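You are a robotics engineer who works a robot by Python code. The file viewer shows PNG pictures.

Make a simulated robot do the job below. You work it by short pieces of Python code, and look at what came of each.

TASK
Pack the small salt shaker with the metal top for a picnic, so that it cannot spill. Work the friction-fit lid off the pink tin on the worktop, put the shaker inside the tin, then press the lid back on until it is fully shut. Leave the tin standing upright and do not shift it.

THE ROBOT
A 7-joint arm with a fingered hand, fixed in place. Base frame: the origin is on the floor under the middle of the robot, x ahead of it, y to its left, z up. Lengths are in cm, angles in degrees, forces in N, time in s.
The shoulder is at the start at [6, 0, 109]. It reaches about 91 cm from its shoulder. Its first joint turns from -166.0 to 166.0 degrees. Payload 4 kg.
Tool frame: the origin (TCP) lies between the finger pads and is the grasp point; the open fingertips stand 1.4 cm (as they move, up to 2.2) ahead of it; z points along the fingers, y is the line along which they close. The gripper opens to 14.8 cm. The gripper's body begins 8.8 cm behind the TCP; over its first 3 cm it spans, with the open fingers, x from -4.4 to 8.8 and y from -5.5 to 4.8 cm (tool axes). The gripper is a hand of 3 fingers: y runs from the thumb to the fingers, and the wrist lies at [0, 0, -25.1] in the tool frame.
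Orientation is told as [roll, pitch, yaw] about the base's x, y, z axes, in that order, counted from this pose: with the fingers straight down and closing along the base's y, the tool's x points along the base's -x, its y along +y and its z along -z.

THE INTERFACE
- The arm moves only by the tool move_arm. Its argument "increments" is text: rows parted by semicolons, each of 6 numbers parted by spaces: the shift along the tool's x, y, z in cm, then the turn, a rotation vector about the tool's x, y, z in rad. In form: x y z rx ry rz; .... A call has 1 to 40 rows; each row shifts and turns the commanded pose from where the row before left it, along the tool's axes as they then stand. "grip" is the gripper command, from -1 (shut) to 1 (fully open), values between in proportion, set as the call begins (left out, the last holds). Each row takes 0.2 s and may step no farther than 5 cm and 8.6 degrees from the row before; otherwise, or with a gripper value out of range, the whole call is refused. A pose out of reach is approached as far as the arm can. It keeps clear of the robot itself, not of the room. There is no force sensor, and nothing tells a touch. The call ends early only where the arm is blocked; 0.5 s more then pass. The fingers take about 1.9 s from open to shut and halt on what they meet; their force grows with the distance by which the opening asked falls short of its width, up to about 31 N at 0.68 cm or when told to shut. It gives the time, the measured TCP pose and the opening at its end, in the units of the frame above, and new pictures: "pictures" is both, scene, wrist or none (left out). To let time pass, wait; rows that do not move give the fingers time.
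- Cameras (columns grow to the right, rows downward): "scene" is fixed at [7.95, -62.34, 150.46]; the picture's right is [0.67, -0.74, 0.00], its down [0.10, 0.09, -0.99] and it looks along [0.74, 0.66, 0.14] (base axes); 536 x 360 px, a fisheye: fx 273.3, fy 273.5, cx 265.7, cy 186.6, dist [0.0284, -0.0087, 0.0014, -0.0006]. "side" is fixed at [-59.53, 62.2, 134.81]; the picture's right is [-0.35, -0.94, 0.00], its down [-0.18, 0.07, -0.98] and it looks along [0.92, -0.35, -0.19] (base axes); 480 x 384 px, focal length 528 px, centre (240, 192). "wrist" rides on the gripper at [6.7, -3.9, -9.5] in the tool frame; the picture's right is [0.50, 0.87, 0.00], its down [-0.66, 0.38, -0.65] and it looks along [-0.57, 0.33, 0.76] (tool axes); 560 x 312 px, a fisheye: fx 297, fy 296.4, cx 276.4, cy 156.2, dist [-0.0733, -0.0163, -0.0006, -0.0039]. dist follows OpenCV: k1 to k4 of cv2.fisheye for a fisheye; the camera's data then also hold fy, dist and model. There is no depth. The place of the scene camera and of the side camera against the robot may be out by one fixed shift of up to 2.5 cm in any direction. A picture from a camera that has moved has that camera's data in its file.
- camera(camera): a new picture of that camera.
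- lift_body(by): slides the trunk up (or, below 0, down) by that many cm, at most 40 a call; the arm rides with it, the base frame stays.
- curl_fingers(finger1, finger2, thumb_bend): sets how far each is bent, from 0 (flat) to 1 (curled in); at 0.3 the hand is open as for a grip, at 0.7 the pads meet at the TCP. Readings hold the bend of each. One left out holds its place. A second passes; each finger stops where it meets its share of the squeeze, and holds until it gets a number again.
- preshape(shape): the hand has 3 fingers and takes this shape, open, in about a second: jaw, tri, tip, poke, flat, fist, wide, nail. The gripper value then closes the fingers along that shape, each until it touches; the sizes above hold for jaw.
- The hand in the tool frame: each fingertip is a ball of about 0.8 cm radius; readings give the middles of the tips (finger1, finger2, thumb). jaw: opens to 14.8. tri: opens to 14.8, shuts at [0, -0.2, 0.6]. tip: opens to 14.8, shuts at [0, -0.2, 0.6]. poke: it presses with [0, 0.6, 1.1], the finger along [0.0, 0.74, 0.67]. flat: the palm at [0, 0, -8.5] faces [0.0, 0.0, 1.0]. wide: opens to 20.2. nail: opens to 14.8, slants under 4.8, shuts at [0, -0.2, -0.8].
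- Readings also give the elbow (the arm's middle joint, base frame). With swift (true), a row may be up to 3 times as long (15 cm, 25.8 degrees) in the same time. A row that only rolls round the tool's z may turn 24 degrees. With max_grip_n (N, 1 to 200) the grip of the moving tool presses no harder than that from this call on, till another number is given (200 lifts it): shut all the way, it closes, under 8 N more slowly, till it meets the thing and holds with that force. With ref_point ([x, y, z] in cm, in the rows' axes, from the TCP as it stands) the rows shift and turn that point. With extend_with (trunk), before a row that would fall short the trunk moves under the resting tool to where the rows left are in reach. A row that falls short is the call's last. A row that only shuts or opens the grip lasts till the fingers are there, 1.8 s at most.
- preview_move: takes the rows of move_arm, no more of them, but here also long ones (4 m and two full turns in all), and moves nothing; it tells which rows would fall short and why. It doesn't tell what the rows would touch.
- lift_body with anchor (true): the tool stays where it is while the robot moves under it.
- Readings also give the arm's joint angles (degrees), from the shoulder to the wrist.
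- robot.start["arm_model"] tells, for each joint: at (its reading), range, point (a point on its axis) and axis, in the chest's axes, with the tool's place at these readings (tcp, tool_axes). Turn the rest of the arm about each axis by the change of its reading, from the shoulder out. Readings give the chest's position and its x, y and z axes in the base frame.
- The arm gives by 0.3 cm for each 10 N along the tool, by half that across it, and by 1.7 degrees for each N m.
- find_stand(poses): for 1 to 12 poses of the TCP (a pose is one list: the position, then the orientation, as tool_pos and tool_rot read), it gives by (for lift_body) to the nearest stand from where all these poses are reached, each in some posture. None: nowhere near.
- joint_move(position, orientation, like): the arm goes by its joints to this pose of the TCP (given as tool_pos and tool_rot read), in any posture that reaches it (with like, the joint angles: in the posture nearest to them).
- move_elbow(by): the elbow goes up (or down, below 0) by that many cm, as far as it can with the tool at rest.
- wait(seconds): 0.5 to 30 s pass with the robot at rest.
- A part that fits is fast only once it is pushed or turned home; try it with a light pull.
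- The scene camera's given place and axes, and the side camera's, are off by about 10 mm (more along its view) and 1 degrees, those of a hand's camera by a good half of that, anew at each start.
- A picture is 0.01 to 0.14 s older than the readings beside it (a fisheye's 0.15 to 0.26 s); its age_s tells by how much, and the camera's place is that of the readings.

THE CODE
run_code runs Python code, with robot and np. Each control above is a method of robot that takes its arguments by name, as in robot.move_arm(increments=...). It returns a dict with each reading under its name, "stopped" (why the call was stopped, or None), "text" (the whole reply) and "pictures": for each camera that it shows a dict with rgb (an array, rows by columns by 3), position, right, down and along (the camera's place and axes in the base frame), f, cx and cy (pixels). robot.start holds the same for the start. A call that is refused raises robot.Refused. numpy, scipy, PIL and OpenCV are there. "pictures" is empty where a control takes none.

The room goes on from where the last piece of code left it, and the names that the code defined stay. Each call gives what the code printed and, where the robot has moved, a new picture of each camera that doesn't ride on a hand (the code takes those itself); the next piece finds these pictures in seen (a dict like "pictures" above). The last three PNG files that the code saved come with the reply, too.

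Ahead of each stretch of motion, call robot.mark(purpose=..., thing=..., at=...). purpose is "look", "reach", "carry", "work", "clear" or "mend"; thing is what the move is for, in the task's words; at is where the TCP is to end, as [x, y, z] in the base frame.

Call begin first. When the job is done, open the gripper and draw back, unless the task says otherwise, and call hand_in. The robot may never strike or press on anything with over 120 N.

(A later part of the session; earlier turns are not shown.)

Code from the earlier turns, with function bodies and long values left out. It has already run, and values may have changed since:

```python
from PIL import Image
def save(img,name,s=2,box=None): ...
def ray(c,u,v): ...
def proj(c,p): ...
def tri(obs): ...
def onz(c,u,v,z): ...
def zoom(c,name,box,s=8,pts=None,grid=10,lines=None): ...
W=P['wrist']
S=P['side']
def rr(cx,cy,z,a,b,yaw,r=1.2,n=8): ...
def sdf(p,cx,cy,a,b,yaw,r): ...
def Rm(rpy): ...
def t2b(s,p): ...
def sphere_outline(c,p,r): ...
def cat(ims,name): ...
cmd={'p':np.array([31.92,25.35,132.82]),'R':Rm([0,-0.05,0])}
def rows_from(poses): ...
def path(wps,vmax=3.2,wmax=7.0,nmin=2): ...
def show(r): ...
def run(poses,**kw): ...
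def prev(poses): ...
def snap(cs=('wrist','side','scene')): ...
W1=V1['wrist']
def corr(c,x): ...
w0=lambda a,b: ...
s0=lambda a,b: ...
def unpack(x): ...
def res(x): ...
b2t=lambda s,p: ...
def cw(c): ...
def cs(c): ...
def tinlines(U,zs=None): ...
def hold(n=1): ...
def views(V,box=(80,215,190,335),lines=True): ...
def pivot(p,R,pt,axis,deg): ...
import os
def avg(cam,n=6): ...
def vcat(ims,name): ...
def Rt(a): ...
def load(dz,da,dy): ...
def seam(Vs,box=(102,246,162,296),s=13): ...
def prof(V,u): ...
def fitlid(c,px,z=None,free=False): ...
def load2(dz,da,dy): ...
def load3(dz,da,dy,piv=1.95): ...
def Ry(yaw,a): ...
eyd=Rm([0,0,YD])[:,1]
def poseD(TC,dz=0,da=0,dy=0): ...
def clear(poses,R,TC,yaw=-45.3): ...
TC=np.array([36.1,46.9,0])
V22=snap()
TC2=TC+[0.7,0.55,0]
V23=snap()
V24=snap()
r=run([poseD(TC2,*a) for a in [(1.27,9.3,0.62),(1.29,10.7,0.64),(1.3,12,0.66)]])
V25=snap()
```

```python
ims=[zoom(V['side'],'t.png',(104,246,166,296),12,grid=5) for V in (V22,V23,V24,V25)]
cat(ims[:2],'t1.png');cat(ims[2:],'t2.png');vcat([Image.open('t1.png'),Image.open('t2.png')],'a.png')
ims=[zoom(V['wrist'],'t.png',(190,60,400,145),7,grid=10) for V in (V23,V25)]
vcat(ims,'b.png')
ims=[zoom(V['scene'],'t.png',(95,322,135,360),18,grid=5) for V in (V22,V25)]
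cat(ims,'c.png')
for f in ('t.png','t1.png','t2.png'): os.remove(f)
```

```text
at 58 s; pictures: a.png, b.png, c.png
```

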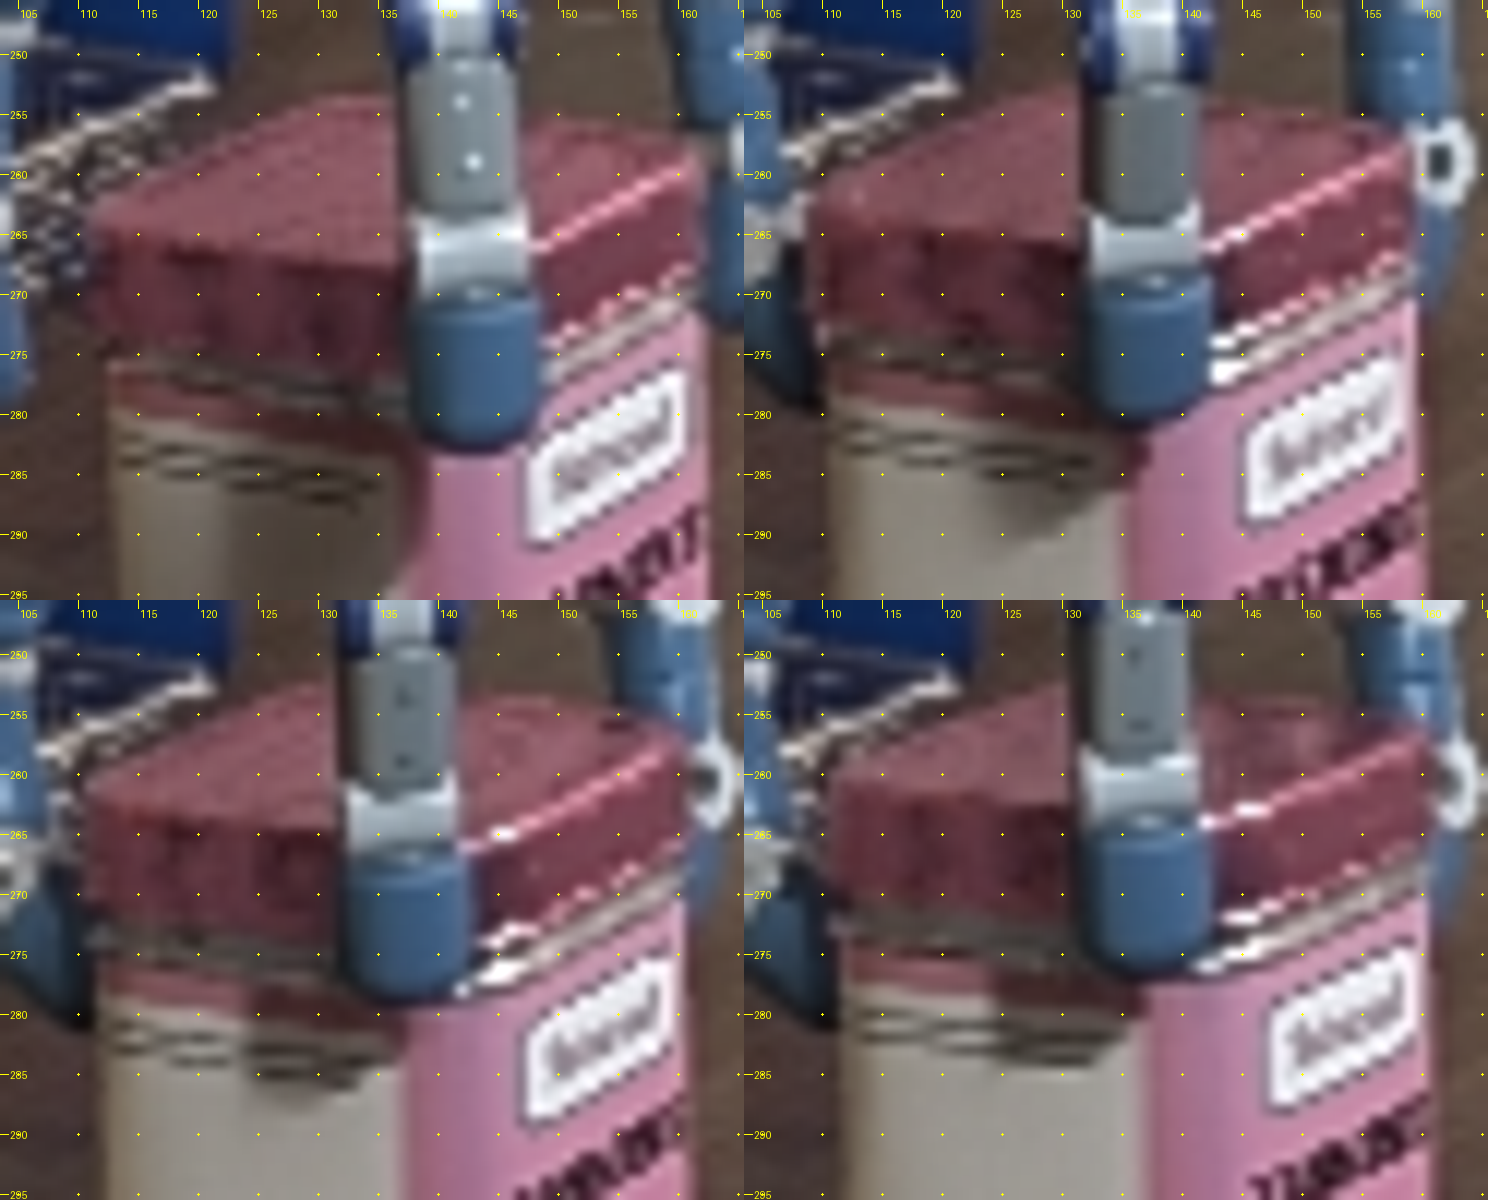

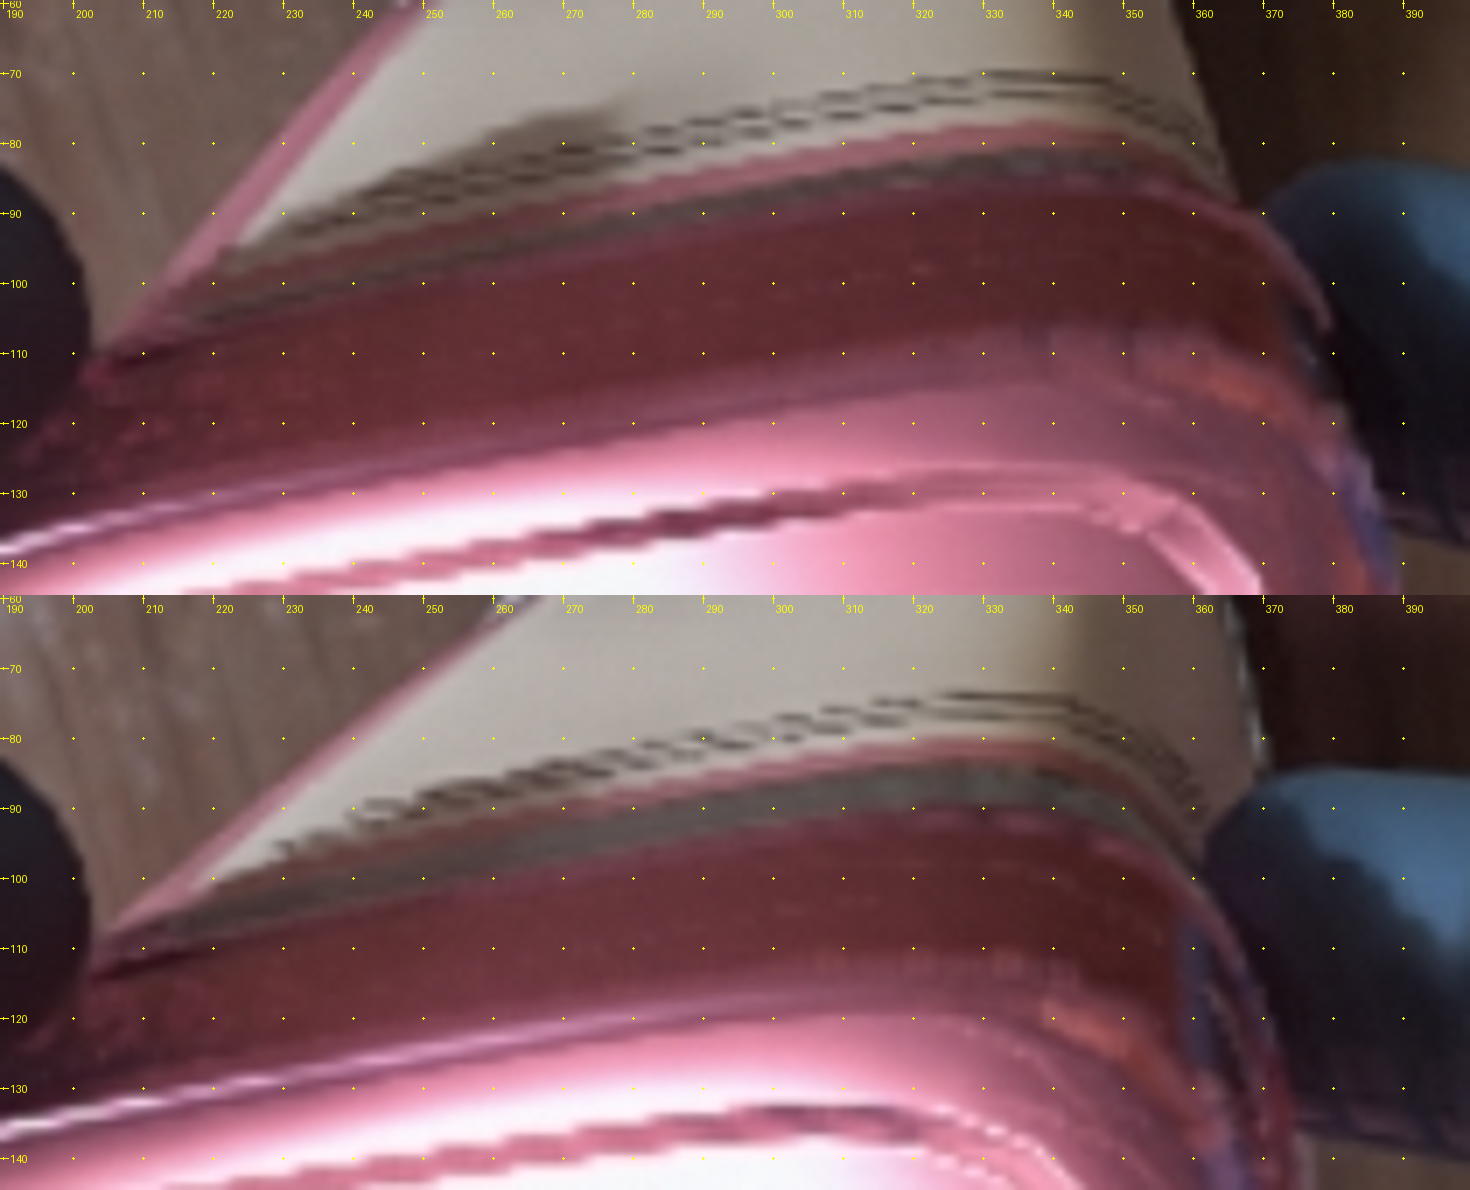

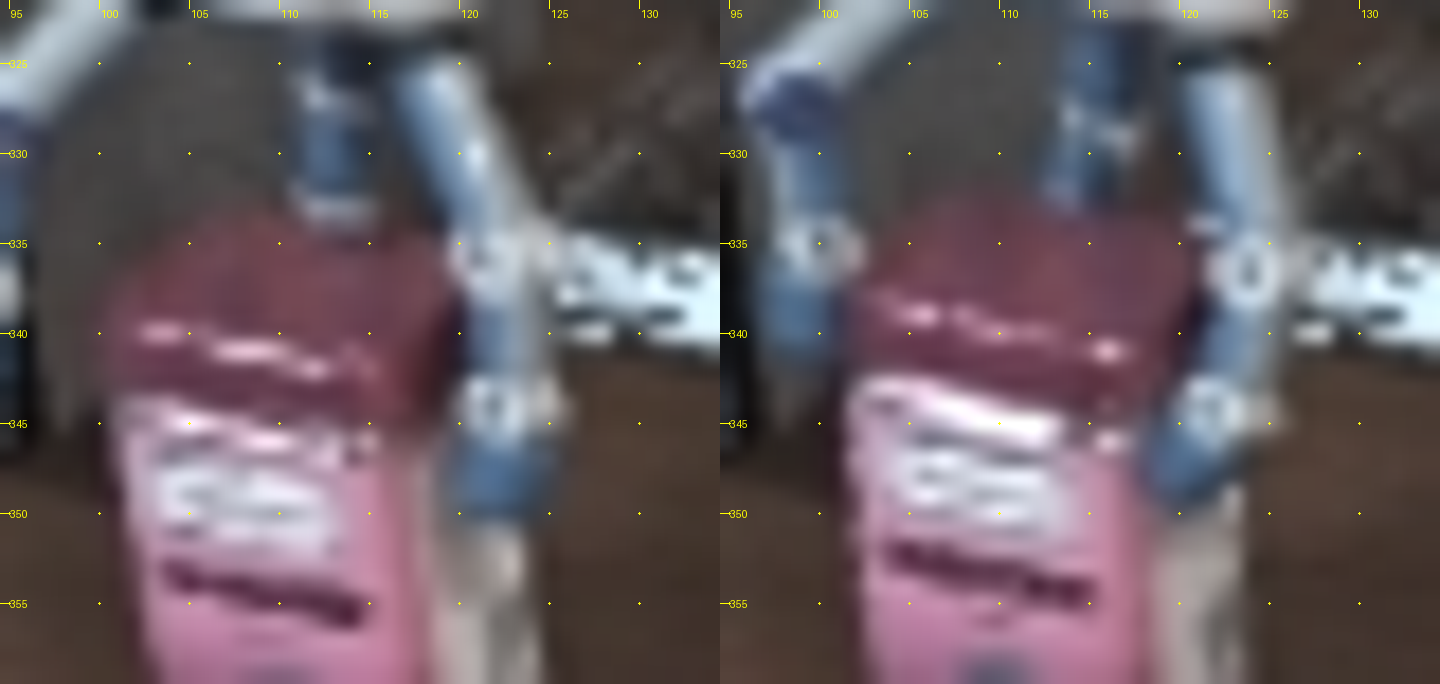

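```python
r=run([poseD(TC2,*a) for a in [(1.36,12.4,0.8),(1.42,13,0.95),(1.47,13.7,1.08),(1.5,14.3,1.18)]])
V26=snap();s26=r
views(V26);prof(V26,120)
```

```text
{'stopped': None, 'time': 59.0, 'tool_pos': [36.0, 47.53, 100.72], 'tool_rot': [-22.9, 0.1, -90.3], 'gripper_width': 7.65, 'bend': [0.53, 0.45, 0.5], 'fingertips': [[3.47, 1.99, 0.24], [-4.82, 2.56, 0.42], [-0.03, -4.47, 0.45]], 'joint angles': [-50.0, 56.3, 0.2, 52.3, 17.3, 86.5, 47.1], 'elbow': [25.45, 23.19, 130.49], 'trunk travel left (down, up)': [-58.5, 0.5]}
cmd [35.07 47.46 99.89]
R [ 82 116 124 133 132 133 133 107  93  88  89  87  83  83  88  89  83  80  77  84  74 118 120 119 159 146  97 138 114 151 151 152 153 154 154]
G [ 58  81  84  91  90  91  88  61  49  48  51  50  46  46  50  52  56  66  70  74  53  83  81  88 142 139  93 134 110 147 147 148 149 150 151]
at 59 s; pictures: scene, side, a.png, b.png
```

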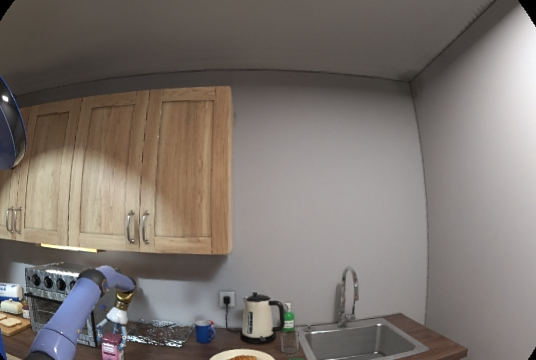

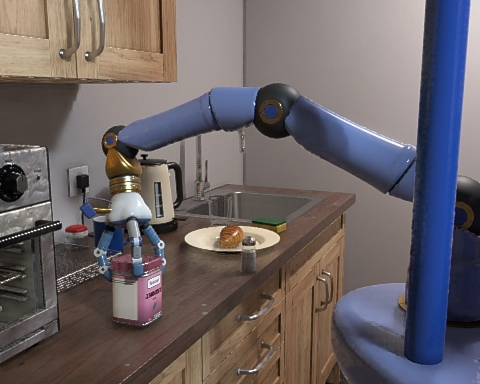

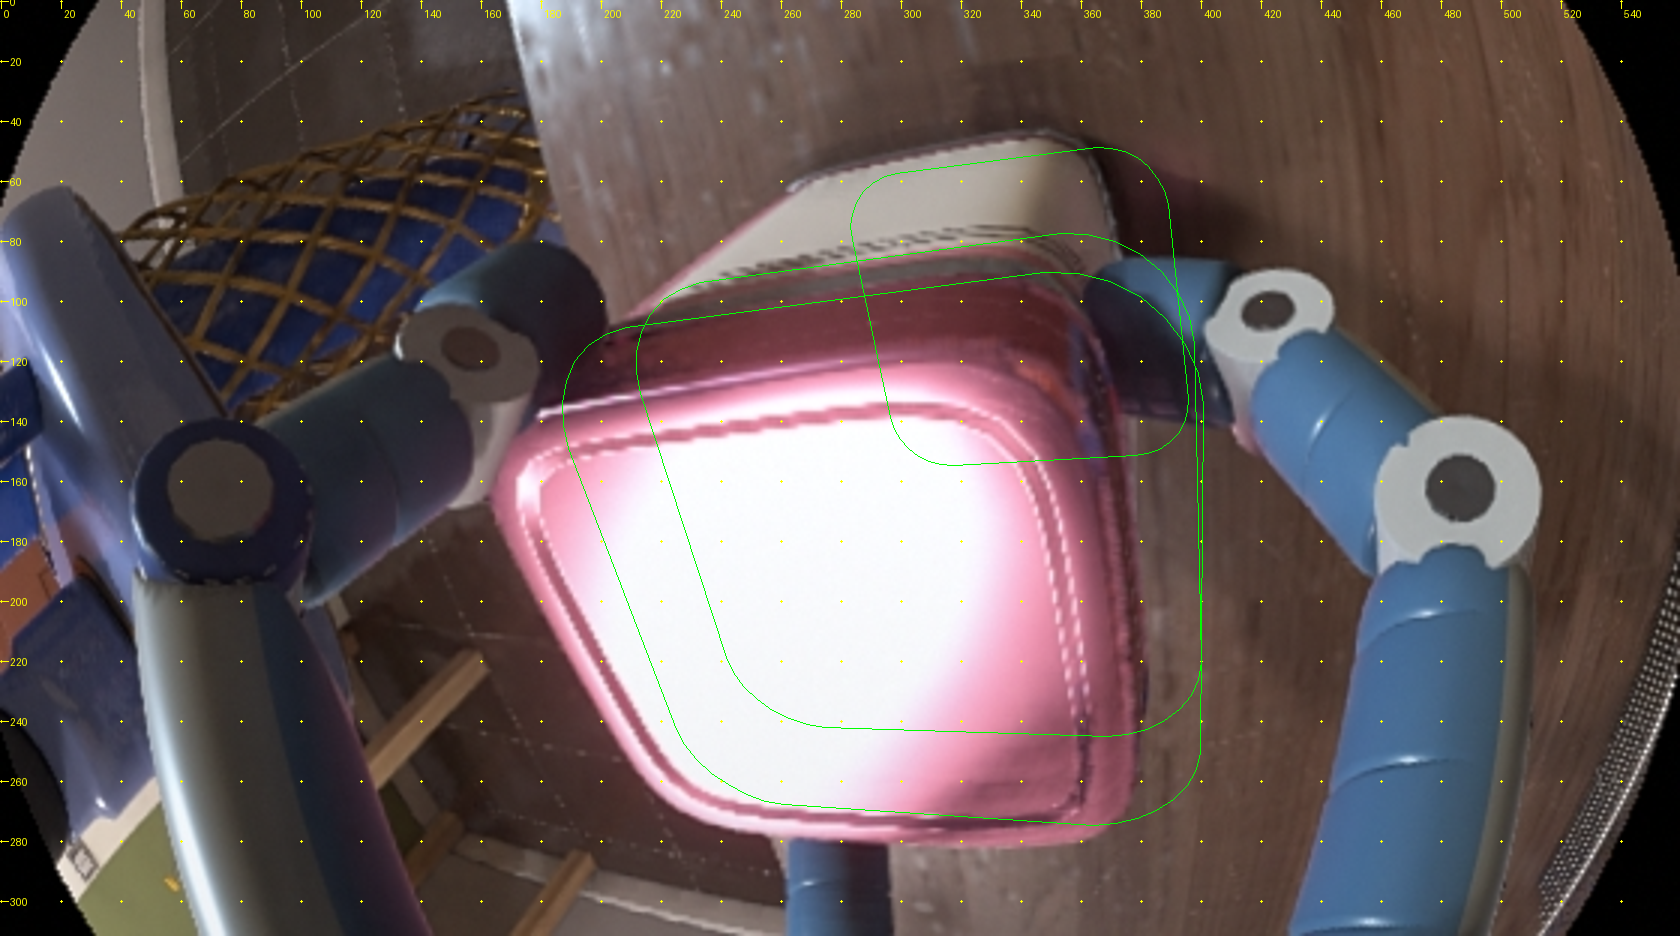

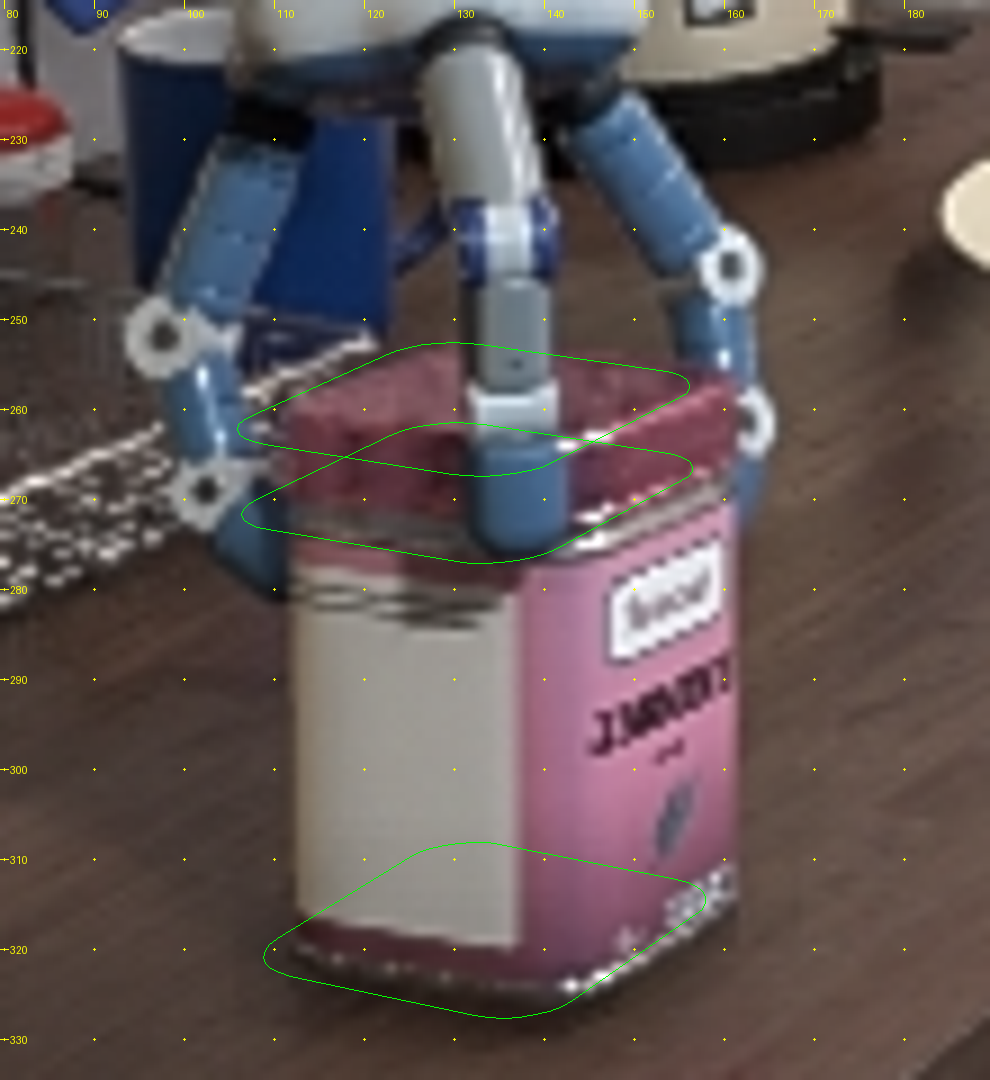

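```python
r=run([poseD(TC2,*a) for a in [(1.15,12,0.9),(0.8,9.5,0.65),(0.5,7.5,0.5)]])
TC3=np.array([36.75,46.85,0])
GL=TC3-eyd*0.45+[0,0,102.2]
robot.mark(purpose='reach',thing='lid of the pink tin',at=list(GL))
poses=path([(GL,Ry(-88,0))],wmax=6.5)
print(clear(poses,6.6,TC3,-41)[:,:3].min(0))
r=run(hold(1)+poses,grip=0.58)
V27=snap();s27=r
views(V27);prof(V27,120)
```

```text
{'stopped': None, 'time': 60.0, 'tool_pos': [35.79, 47.32, 100.72], 'tool_rot': [-18.8, 0.0, -90.4], 'gripper_width': 7.61, 'bend': [0.53, 0.45, 0.5], 'fingertips': [[3.6, 1.89, 0.41], [-4.65, 2.61, 0.51], [0.04, -4.37, 0.47]], 'joint angles': [-51.8, 53.1, -1.0, 57.3, 15.6, 82.1, 47.8], 'elbow': [24.13, 22.73, 132.56], 'trunk travel left (down, up)': [-58.5, 0.5]}
cmd [ 35.61  47.46 100.62]
[1.28 0.13 1.31]
{'stopped': None, 'time': 63.0, 'tool_pos': [36.48, 46.76, 102.11], 'tool_rot': [0.4, 0.1, -87.6], 'gripper_width': 11.69, 'bend': [0.39, 0.38, 0.38], 'fingertips': [[5.65, 3.33, 0.61], [-5.77, 3.42, 0.66], [-0.01, -6.71, 0.64]], 'joint angles': [-61.1, 41.5, -6.8, 74.2, 4.9, 64.3, 51.7], 'elbow': [18.48, 21.59, 137.79], 'trunk travel left (down, up)': [-58.5, 0.5]}
cmd [ 36.3   46.85 102.2 ]
R [ 72  85 105 113 121 128 132 136 138 140 137 130 119  97  96  92  93  91  91  88  84  71  65  66  78 100 126 124 157 162 108 155 104 156 155]
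G [ 54  62  73  73  76  80  83  87  89  90  86  78  68  51  54  51  53  52  52  50  52  50  54  59  63  71  87  89 136 153 104 152 100 152 151]
at 63 s; pictures: scene, side, a.png, b.png
```

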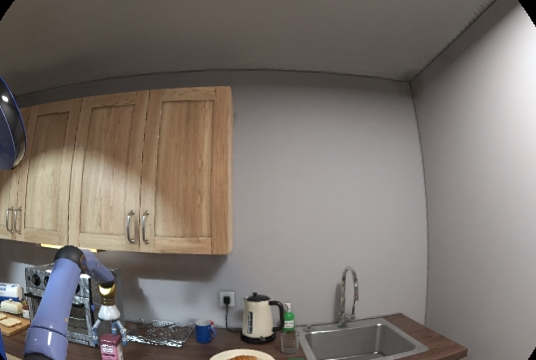

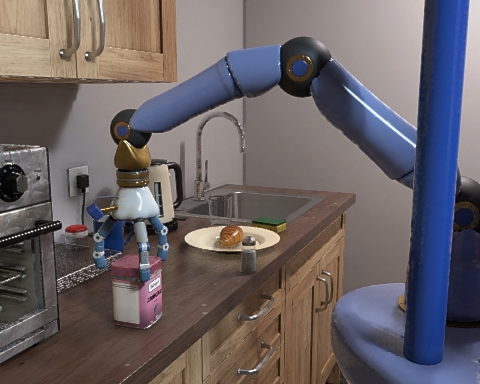

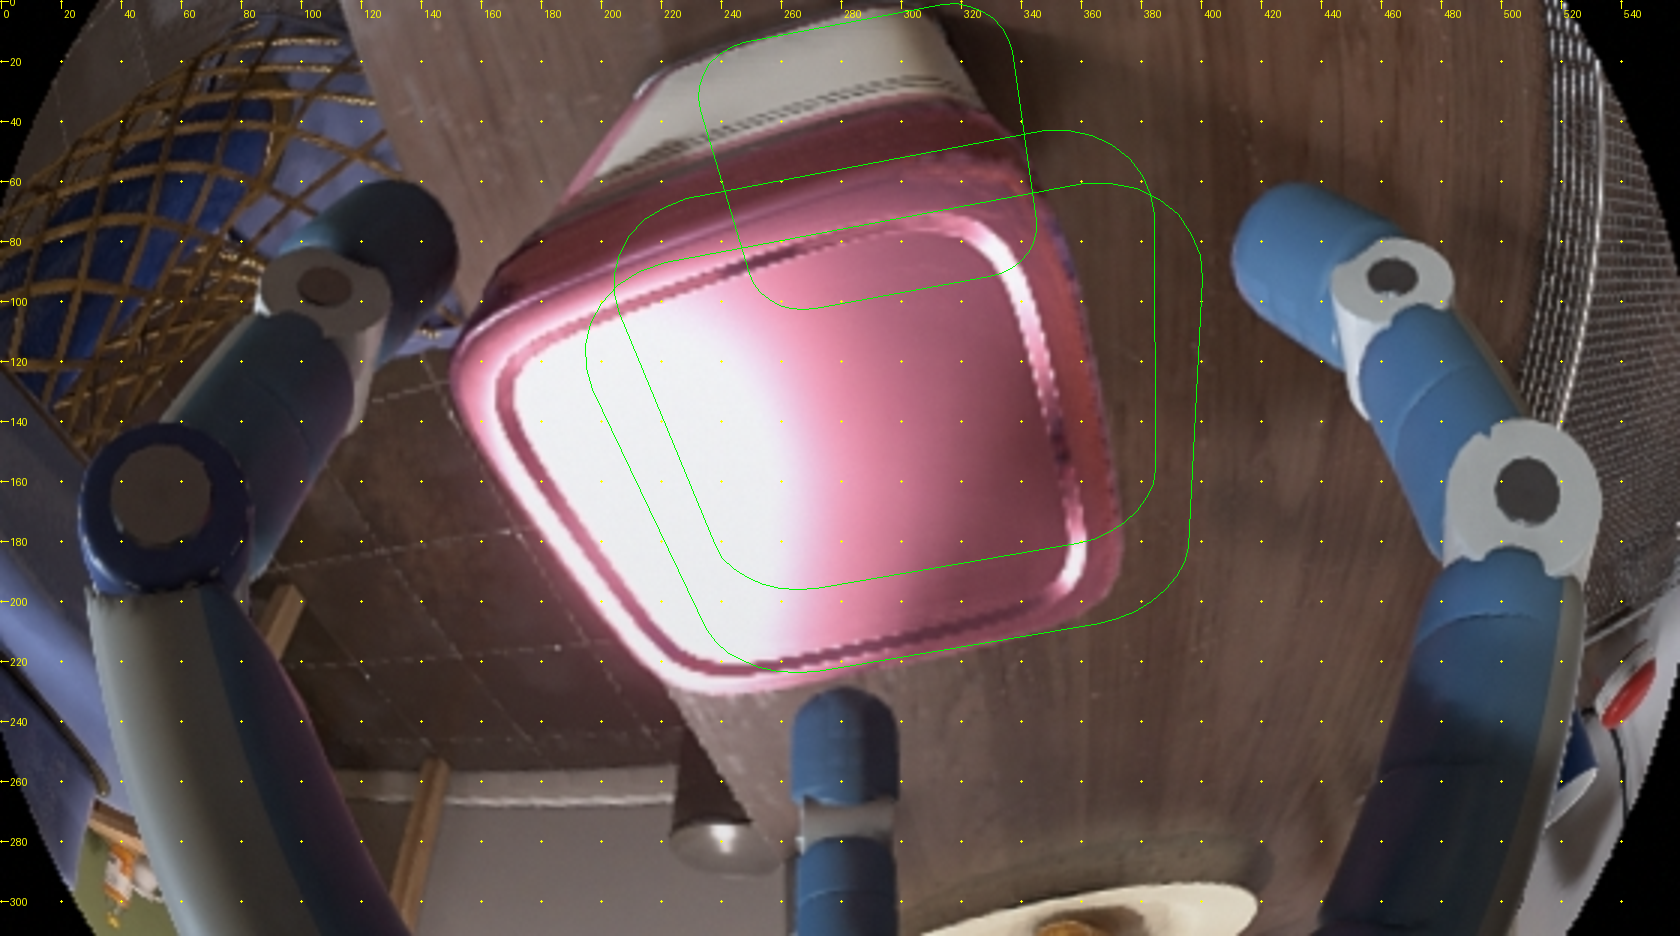

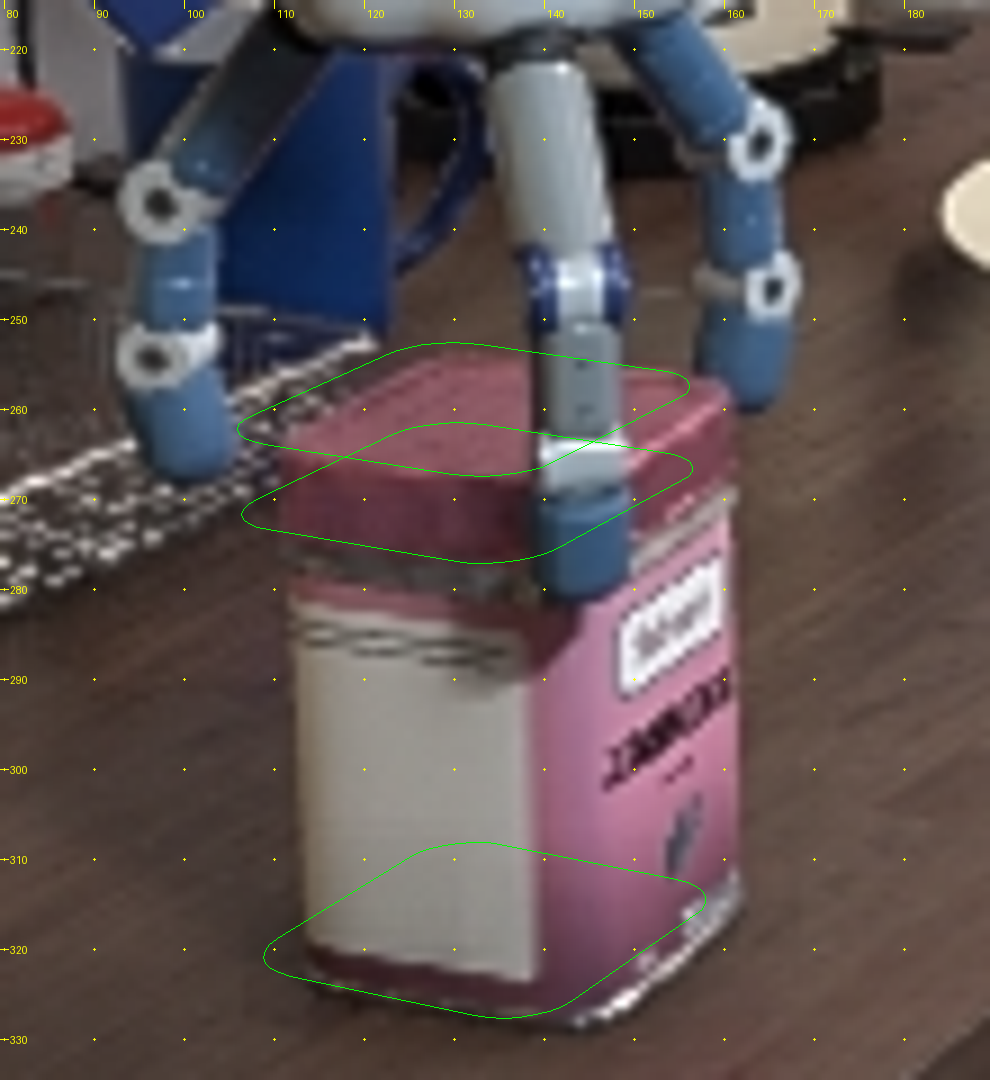

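```python
px=[(150,125),(154,140),(175,175),(200,208),(217,225),(235,231.5),(260,230),(300,222),(345,211),(365,202),(373.5,188),(372,165),(366,125),(358,88),(349,68),(335,55),(315,52),(280,61),(230,77),(180,97),(158,110)]
x=fitlid(cw(V27['wrist']),px,free=True)
x2=fitlid(cs(V27['side']),[(111,264),(119,258.5),(127,254.5),(134,253.7),(150,255.5),(160.5,258),(156,261),(150,265),(136,268.7),(122,267.3)])
print(b2t(s27,[x[0],x[1],x[3]]))
```

```text
[ 35.69  46.86 -38.63 103.35] 0.09
[ 36.06  46.87 -41.65] 0.39
[[ 0.13 -0.78 -1.24]]
at 63 s; pictures: none, as the robot has not moved
```

```python
YL=-84.0
off=cmd['p']-np.array(s27['tool_pos']);print(off)
eyl=Rm([0,0,YL])[:,1]
GL=np.array([35.75,46.86,102.42])-eyl*0.45+[-0.15,0.05,0]
robot.mark(purpose='reach',thing='lid of the pink tin',at=list(GL))
r=run(path([(GL,Ry(YL,0))],vmax=1),grip=0.45)
r=run(hold(4),grip=-1,max_grip_n=10)
V28=snap();s28=r
robot.mark(purpose='work',thing='lid of the pink tin',at=list(GL+[0,0,3]))
r=run([(GL+[0,0,dz],Ry(YL,0)) for dz in (0.2,0.45,0.7,0.9)])
V29=snap();s29=r
views(V29);prof(V29,120)
```

```text
[-0.18  0.09  0.09]
{'stopped': None, 'time': 64.1, 'tool_pos': [35.35, 46.85, 102.46], 'tool_rot': [0.2, 0.1, -84.0], 'gripper_width': 10.42, 'bend': [0.41, 0.41, 0.42], 'fingertips': [[5.23, 3.08, 0.58], [-5.28, 3.0, 0.6], [0.02, -6.28, 0.59]], 'joint angles': [-61.7, 40.1, -5.9, 76.1, 4.1, 63.6, 49.4], 'elbow': [17.84, 21.37, 138.31], 'trunk travel left (down, up)': [-58.5, 0.5]}
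cmd [ 35.15  46.86 102.42]
{'stopped': None, 'time': 66.0, 'tool_pos': [35.39, 46.86, 102.44], 'tool_rot': [0.2, 0.1, -84.0], 'gripper_width': 8.74, 'bend': [0.48, 0.47, 0.46], 'fingertips': [[4.28, 2.53, 0.55], [-4.4, 2.61, 0.56], [0.02, -5.23, 0.52]], 'joint angles': [-61.7, 40.2, -5.9, 76.1, 4.1, 63.6, 49.4], 'elbow': [17.84, 21.37, 138.31], 'trunk travel left (down, up)': [-58.5, 0.5]}
cmd [ 35.15  46.86 102.42]
{'stopped': None, 'time': 67.2, 'tool_pos': [35.3, 46.89, 103.31], 'tool_rot': [0.2, 0.1, -84.0], 'gripper_width': 8.75, 'bend': [0.48, 0.47, 0.46], 'fingertips': [[4.37, 2.32, 0.6], [-4.43, 2.54, 0.55], [0.02, -5.23, 0.52]], 'joint angles': [-61.7, 39.6, -6.0, 75.5, 4.0, 64.9, 49.5], 'elbow': [17.85, 21.31, 138.76], 'trunk travel left (down, up)': [-58.5, 0.5]}
cmd [ 35.15  46.86 103.32]
R [116 128 132 130 129 135 134 128 106  95  94  89  87  86  87  85  81  77  68  69  74  74  74  74  79  95 134 128 150 166 122 148 111 157 158]
G [ 71  81  84  83  81  86  84  76  58  50  52  49  48  48  50  51  56  64  62  65  70  70  71  69  66  68  94  90 126 155 118 145 109 154 155]
at 67 s; pictures: scene, side, a.png, b.png
```

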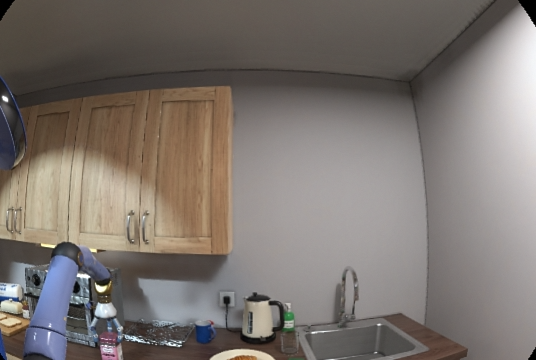

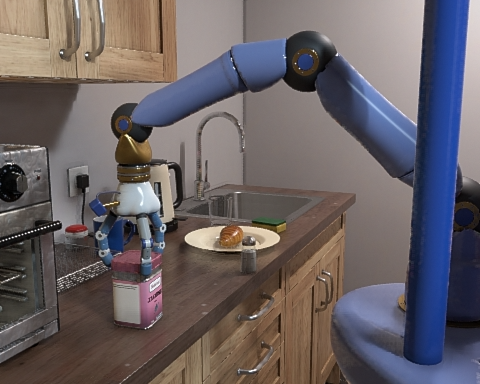

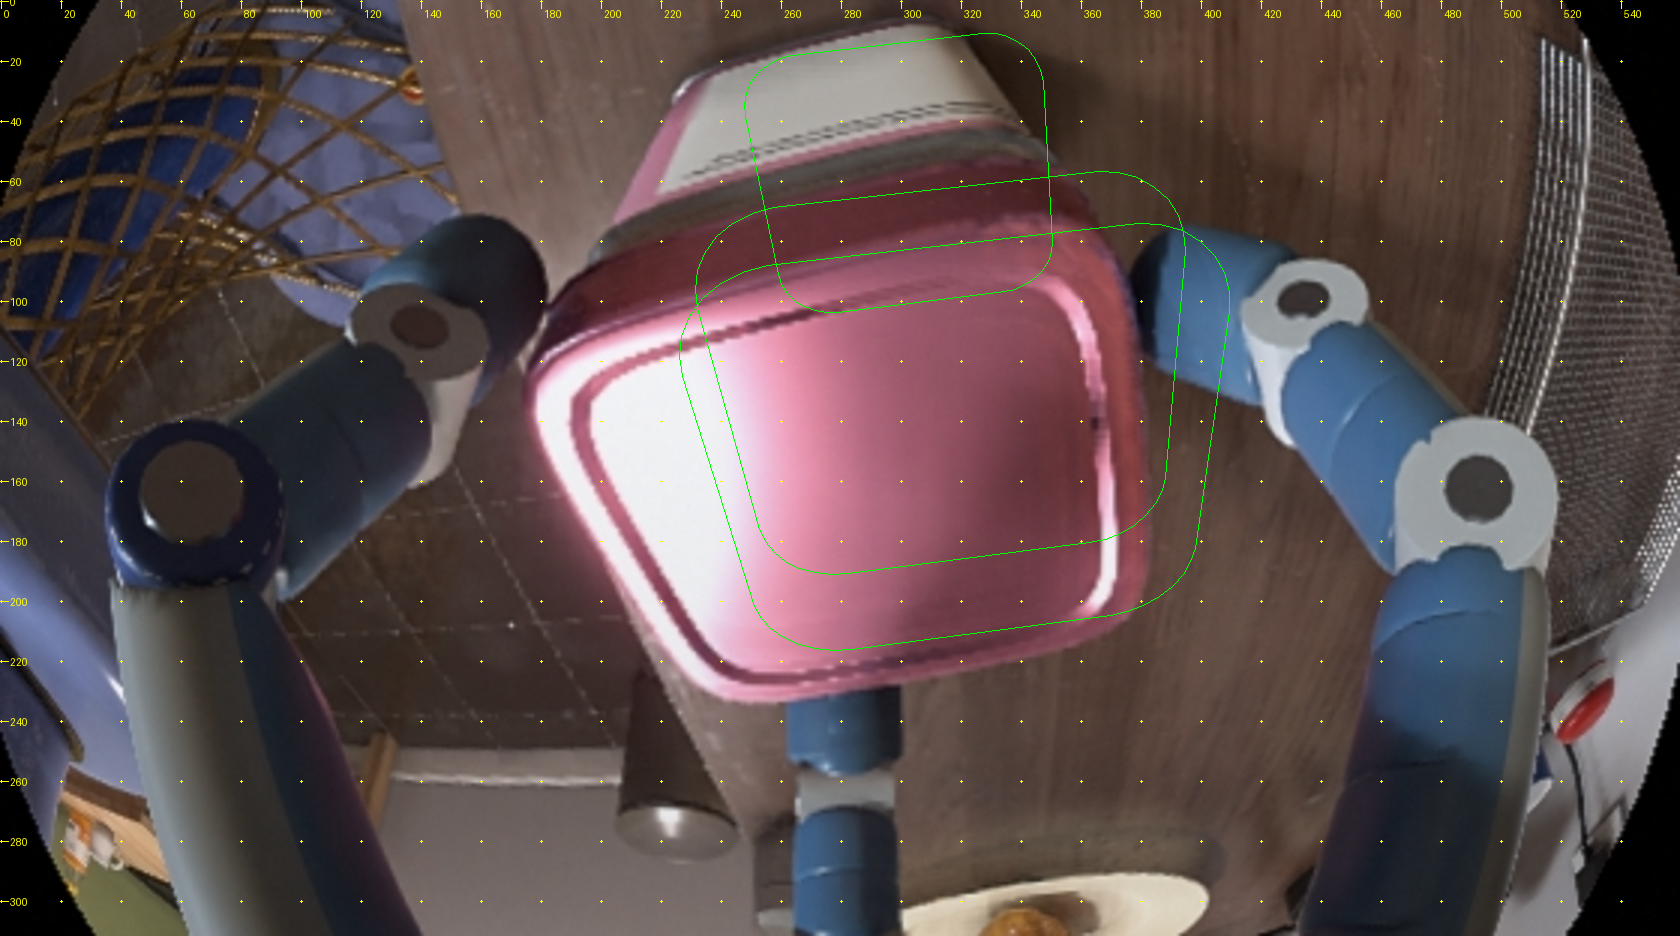

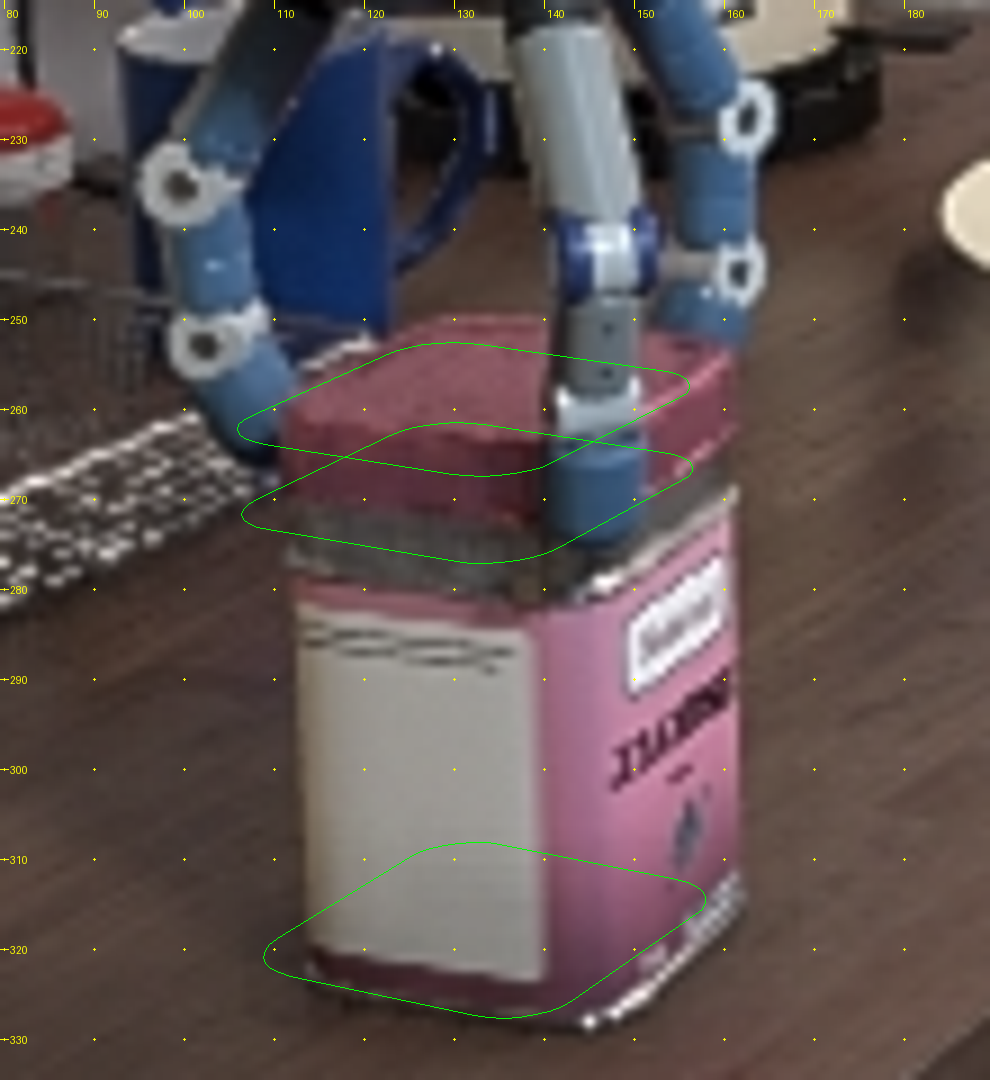

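```python
LP=np.array([48.5,35.5,92.45])
robot.mark(purpose='carry',thing='lid of the pink tin',at=list(LP))
Q=Ry(YL,0)
up=[(GL+[0,0,dz],Q) for dz in (1.4,2.2,3.3)]
save_p=cmd['p'].copy();cmd['p']=up[-1][0]
rest=path([(GL+[0.6,-0.6,4.6],Q),(GL+[5,-4.5,5.2],Q),(LP+[-2.5,2.2,11],Q),(LP+[0,0,3.5],Q),(LP+[0,0,0.7],Q)],vmax=3.0)
cmd['p']=save_p
print(np.array([p for p,q in up+rest]))
r=run(up+rest)
V30=snap();s30=r
views(V30,box=(95,215,245,335),lines=[rr(48.9,35.4,91.1,7.55,7.55,-38.6,1.43)])
```

```text
[[ 35.15  46.86 103.82]
 [ 35.15  46.86 104.62]
 [ 35.15  46.86 105.72]
 [ 35.51  46.5  106.73]
 [ 36.64  45.44 107.29]
 [ 38.73  43.58 107.57]
 [ 40.74  41.87 107.56]
 [ 42.75  40.27 106.67]
 [ 44.63  38.8  105.11]
 [ 46.05  37.66 103.38]
 [ 47.16  36.69 101.32]
 [ 48.08  35.88  98.79]
 [ 48.5   35.5   96.17]
 [ 48.5   35.5   94.18]
 [ 48.5   35.5   93.15]]
{'stopped': None, 'time': 70.8, 'tool_pos': [48.68, 35.47, 93.11], 'tool_rot': [0.1, 0.1, -84.0], 'gripper_width': 8.75, 'bend': [0.48, 0.47, 0.45], 'fingertips': [[4.17, 2.39, 0.58], [-4.51, 2.51, 0.55], [-0.07, -5.37, 0.61]], 'joint angles': [-44.6, 48.1, -7.7, 79.4, 7.1, 52.8, 29.2], 'elbow': [26.04, 18.98, 134.82], 'trunk travel left (down, up)': [-58.5, 0.5]}
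cmd [48.5  35.5  93.15]
at 71 s; pictures: scene, side, a.png, b.png
```

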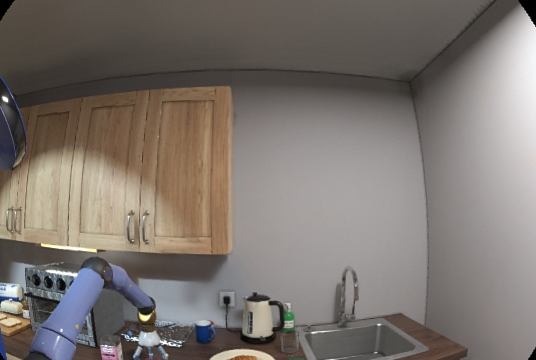

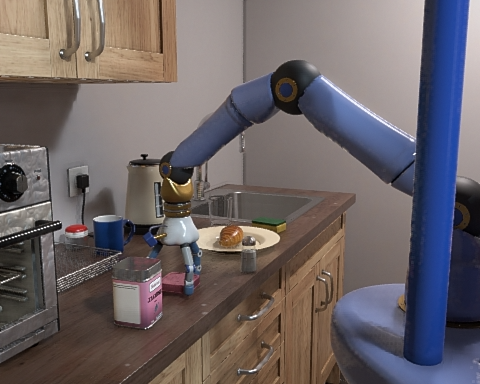

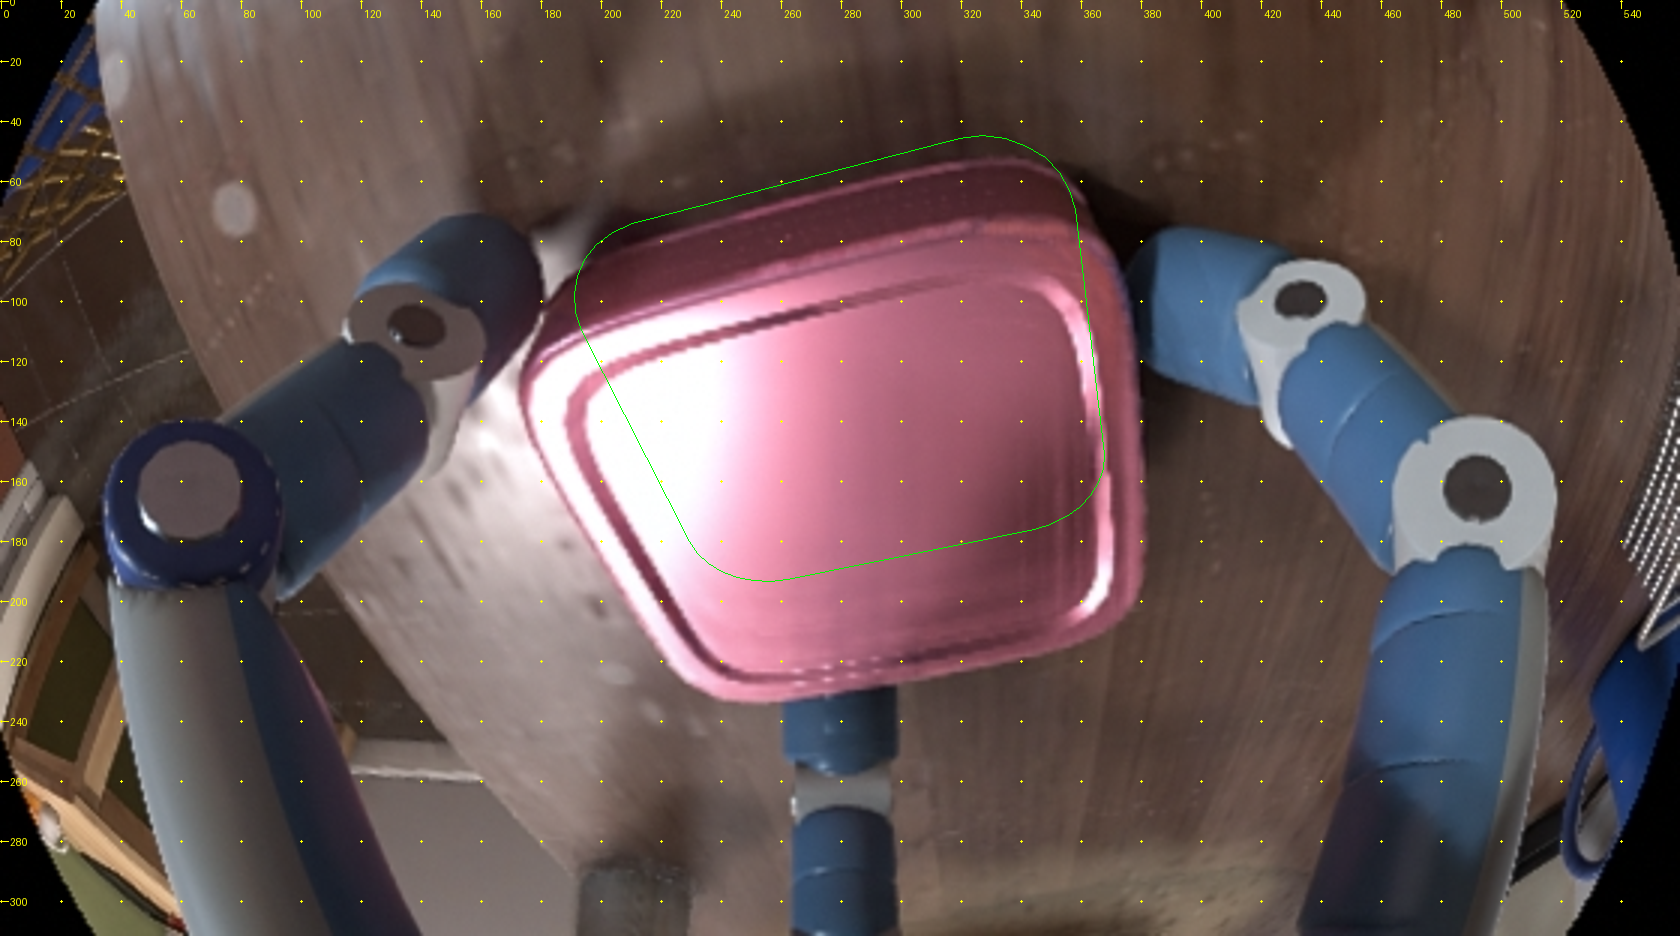

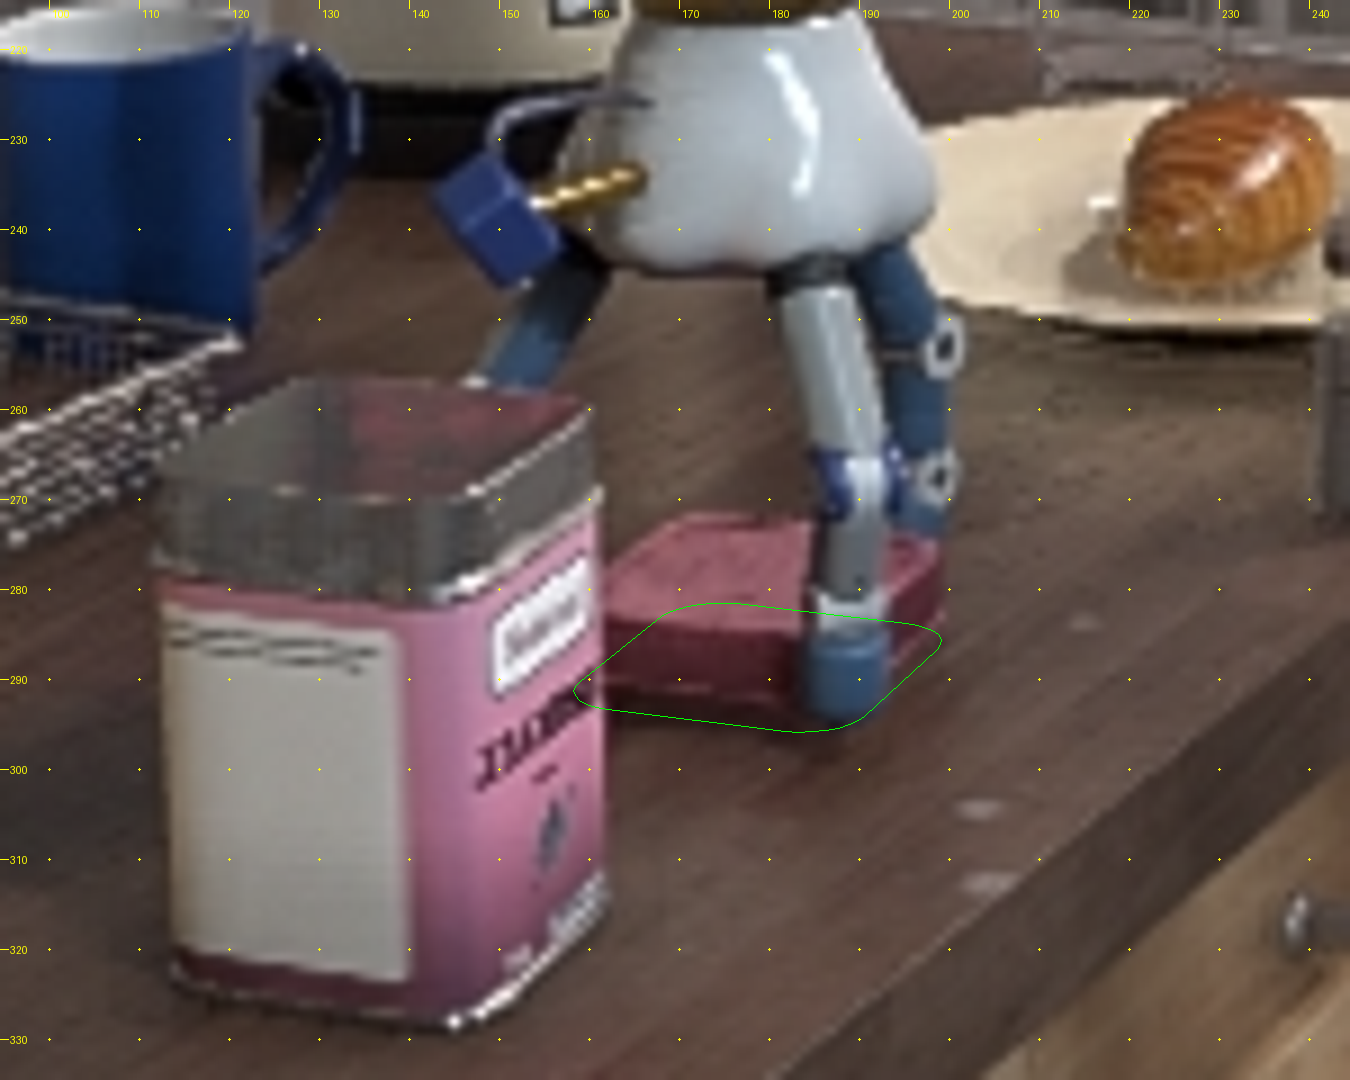

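```python
r=run([(LP+[0,0,0.3],Q),(LP+[0,0,-0.02],Q)])
sput=r
p,e=tri([(cw(W),167.7,95),(cs(S),248.5,242),(cw(W1),106.8,226.5)]);print('cap centre',p,e)
print('top',onz(cs(S),248.5,235.4,99.5))
for v in (235.4,244.5,270):
    o,d=ray(cs(S),248.5,v);t=((p-o)[:2]@d[:2])/(d[:2]@d[:2]);print(v,(o+d*t).round(2),t)
SH=p.copy()
robot.mark(purpose='clear',thing='lid of the pink tin',at=list(LP+[0,0,4]))
r=run(hold(2)+[(LP+[0,0,dz],Q) for dz in (0.8,2.2,4.2)],grip=0.42)
V31=snap();s31=r
views(V31,box=(145,215,275,315),lines=[rr(SH[0],SH[1],z,3.4,3.4,0,1.7) for z in (91.1,SH[2])])
```

```text
{'stopped': None, 'time': 71.3, 'tool_pos': [48.71, 35.54, 92.6], 'tool_rot': [0.2, 0.1, -84.0], 'gripper_width': 8.75, 'bend': [0.48, 0.47, 0.45], 'fingertips': [[4.1, 2.34, 0.59], [-4.42, 2.53, 0.58], [-0.07, -5.37, 0.61]], 'joint angles': [-44.6, 48.7, -7.6, 79.5, 7.1, 52.1, 29.2], 'elbow': [25.9, 19.11, 134.74], 'trunk travel left (down, up)': [-58.5, 0.5]}
cmd [48.5  35.5  92.43]
cap centre [54.52 16.44 98.32] [np.float64(0.15), np.float64(0.02), np.float64(0.15)]
top [56.17 15.77 99.5 ]
235.4 [54.52 16.44 99.99] 128.3559763874197
244.5 [54.52 16.43 97.7 ] 128.98359397435345
270 [54.51 16.42 91.21] 130.96639858730938
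{'stopped': None, 'time': 73.8, 'tool_pos': [48.6, 35.43, 96.54], 'tool_rot': [0.2, 0.1, -84.0], 'gripper_width': 10.21, 'bend': [0.42, 0.42, 0.43], 'fingertips': [[5.22, 2.94, 0.56], [-5.24, 3.07, 0.59], [0.03, -6.04, 0.63]], 'joint angles': [-44.7, 45.0, -7.9, 78.4, 6.6, 56.8, 29.6], 'elbow': [25.33, 18.48, 136.2], 'trunk travel left (down, up)': [-58.5, 0.5]}
cmd [48.5  35.5  96.65]
at 74 s; pictures: scene, side, a.png, b.png
```

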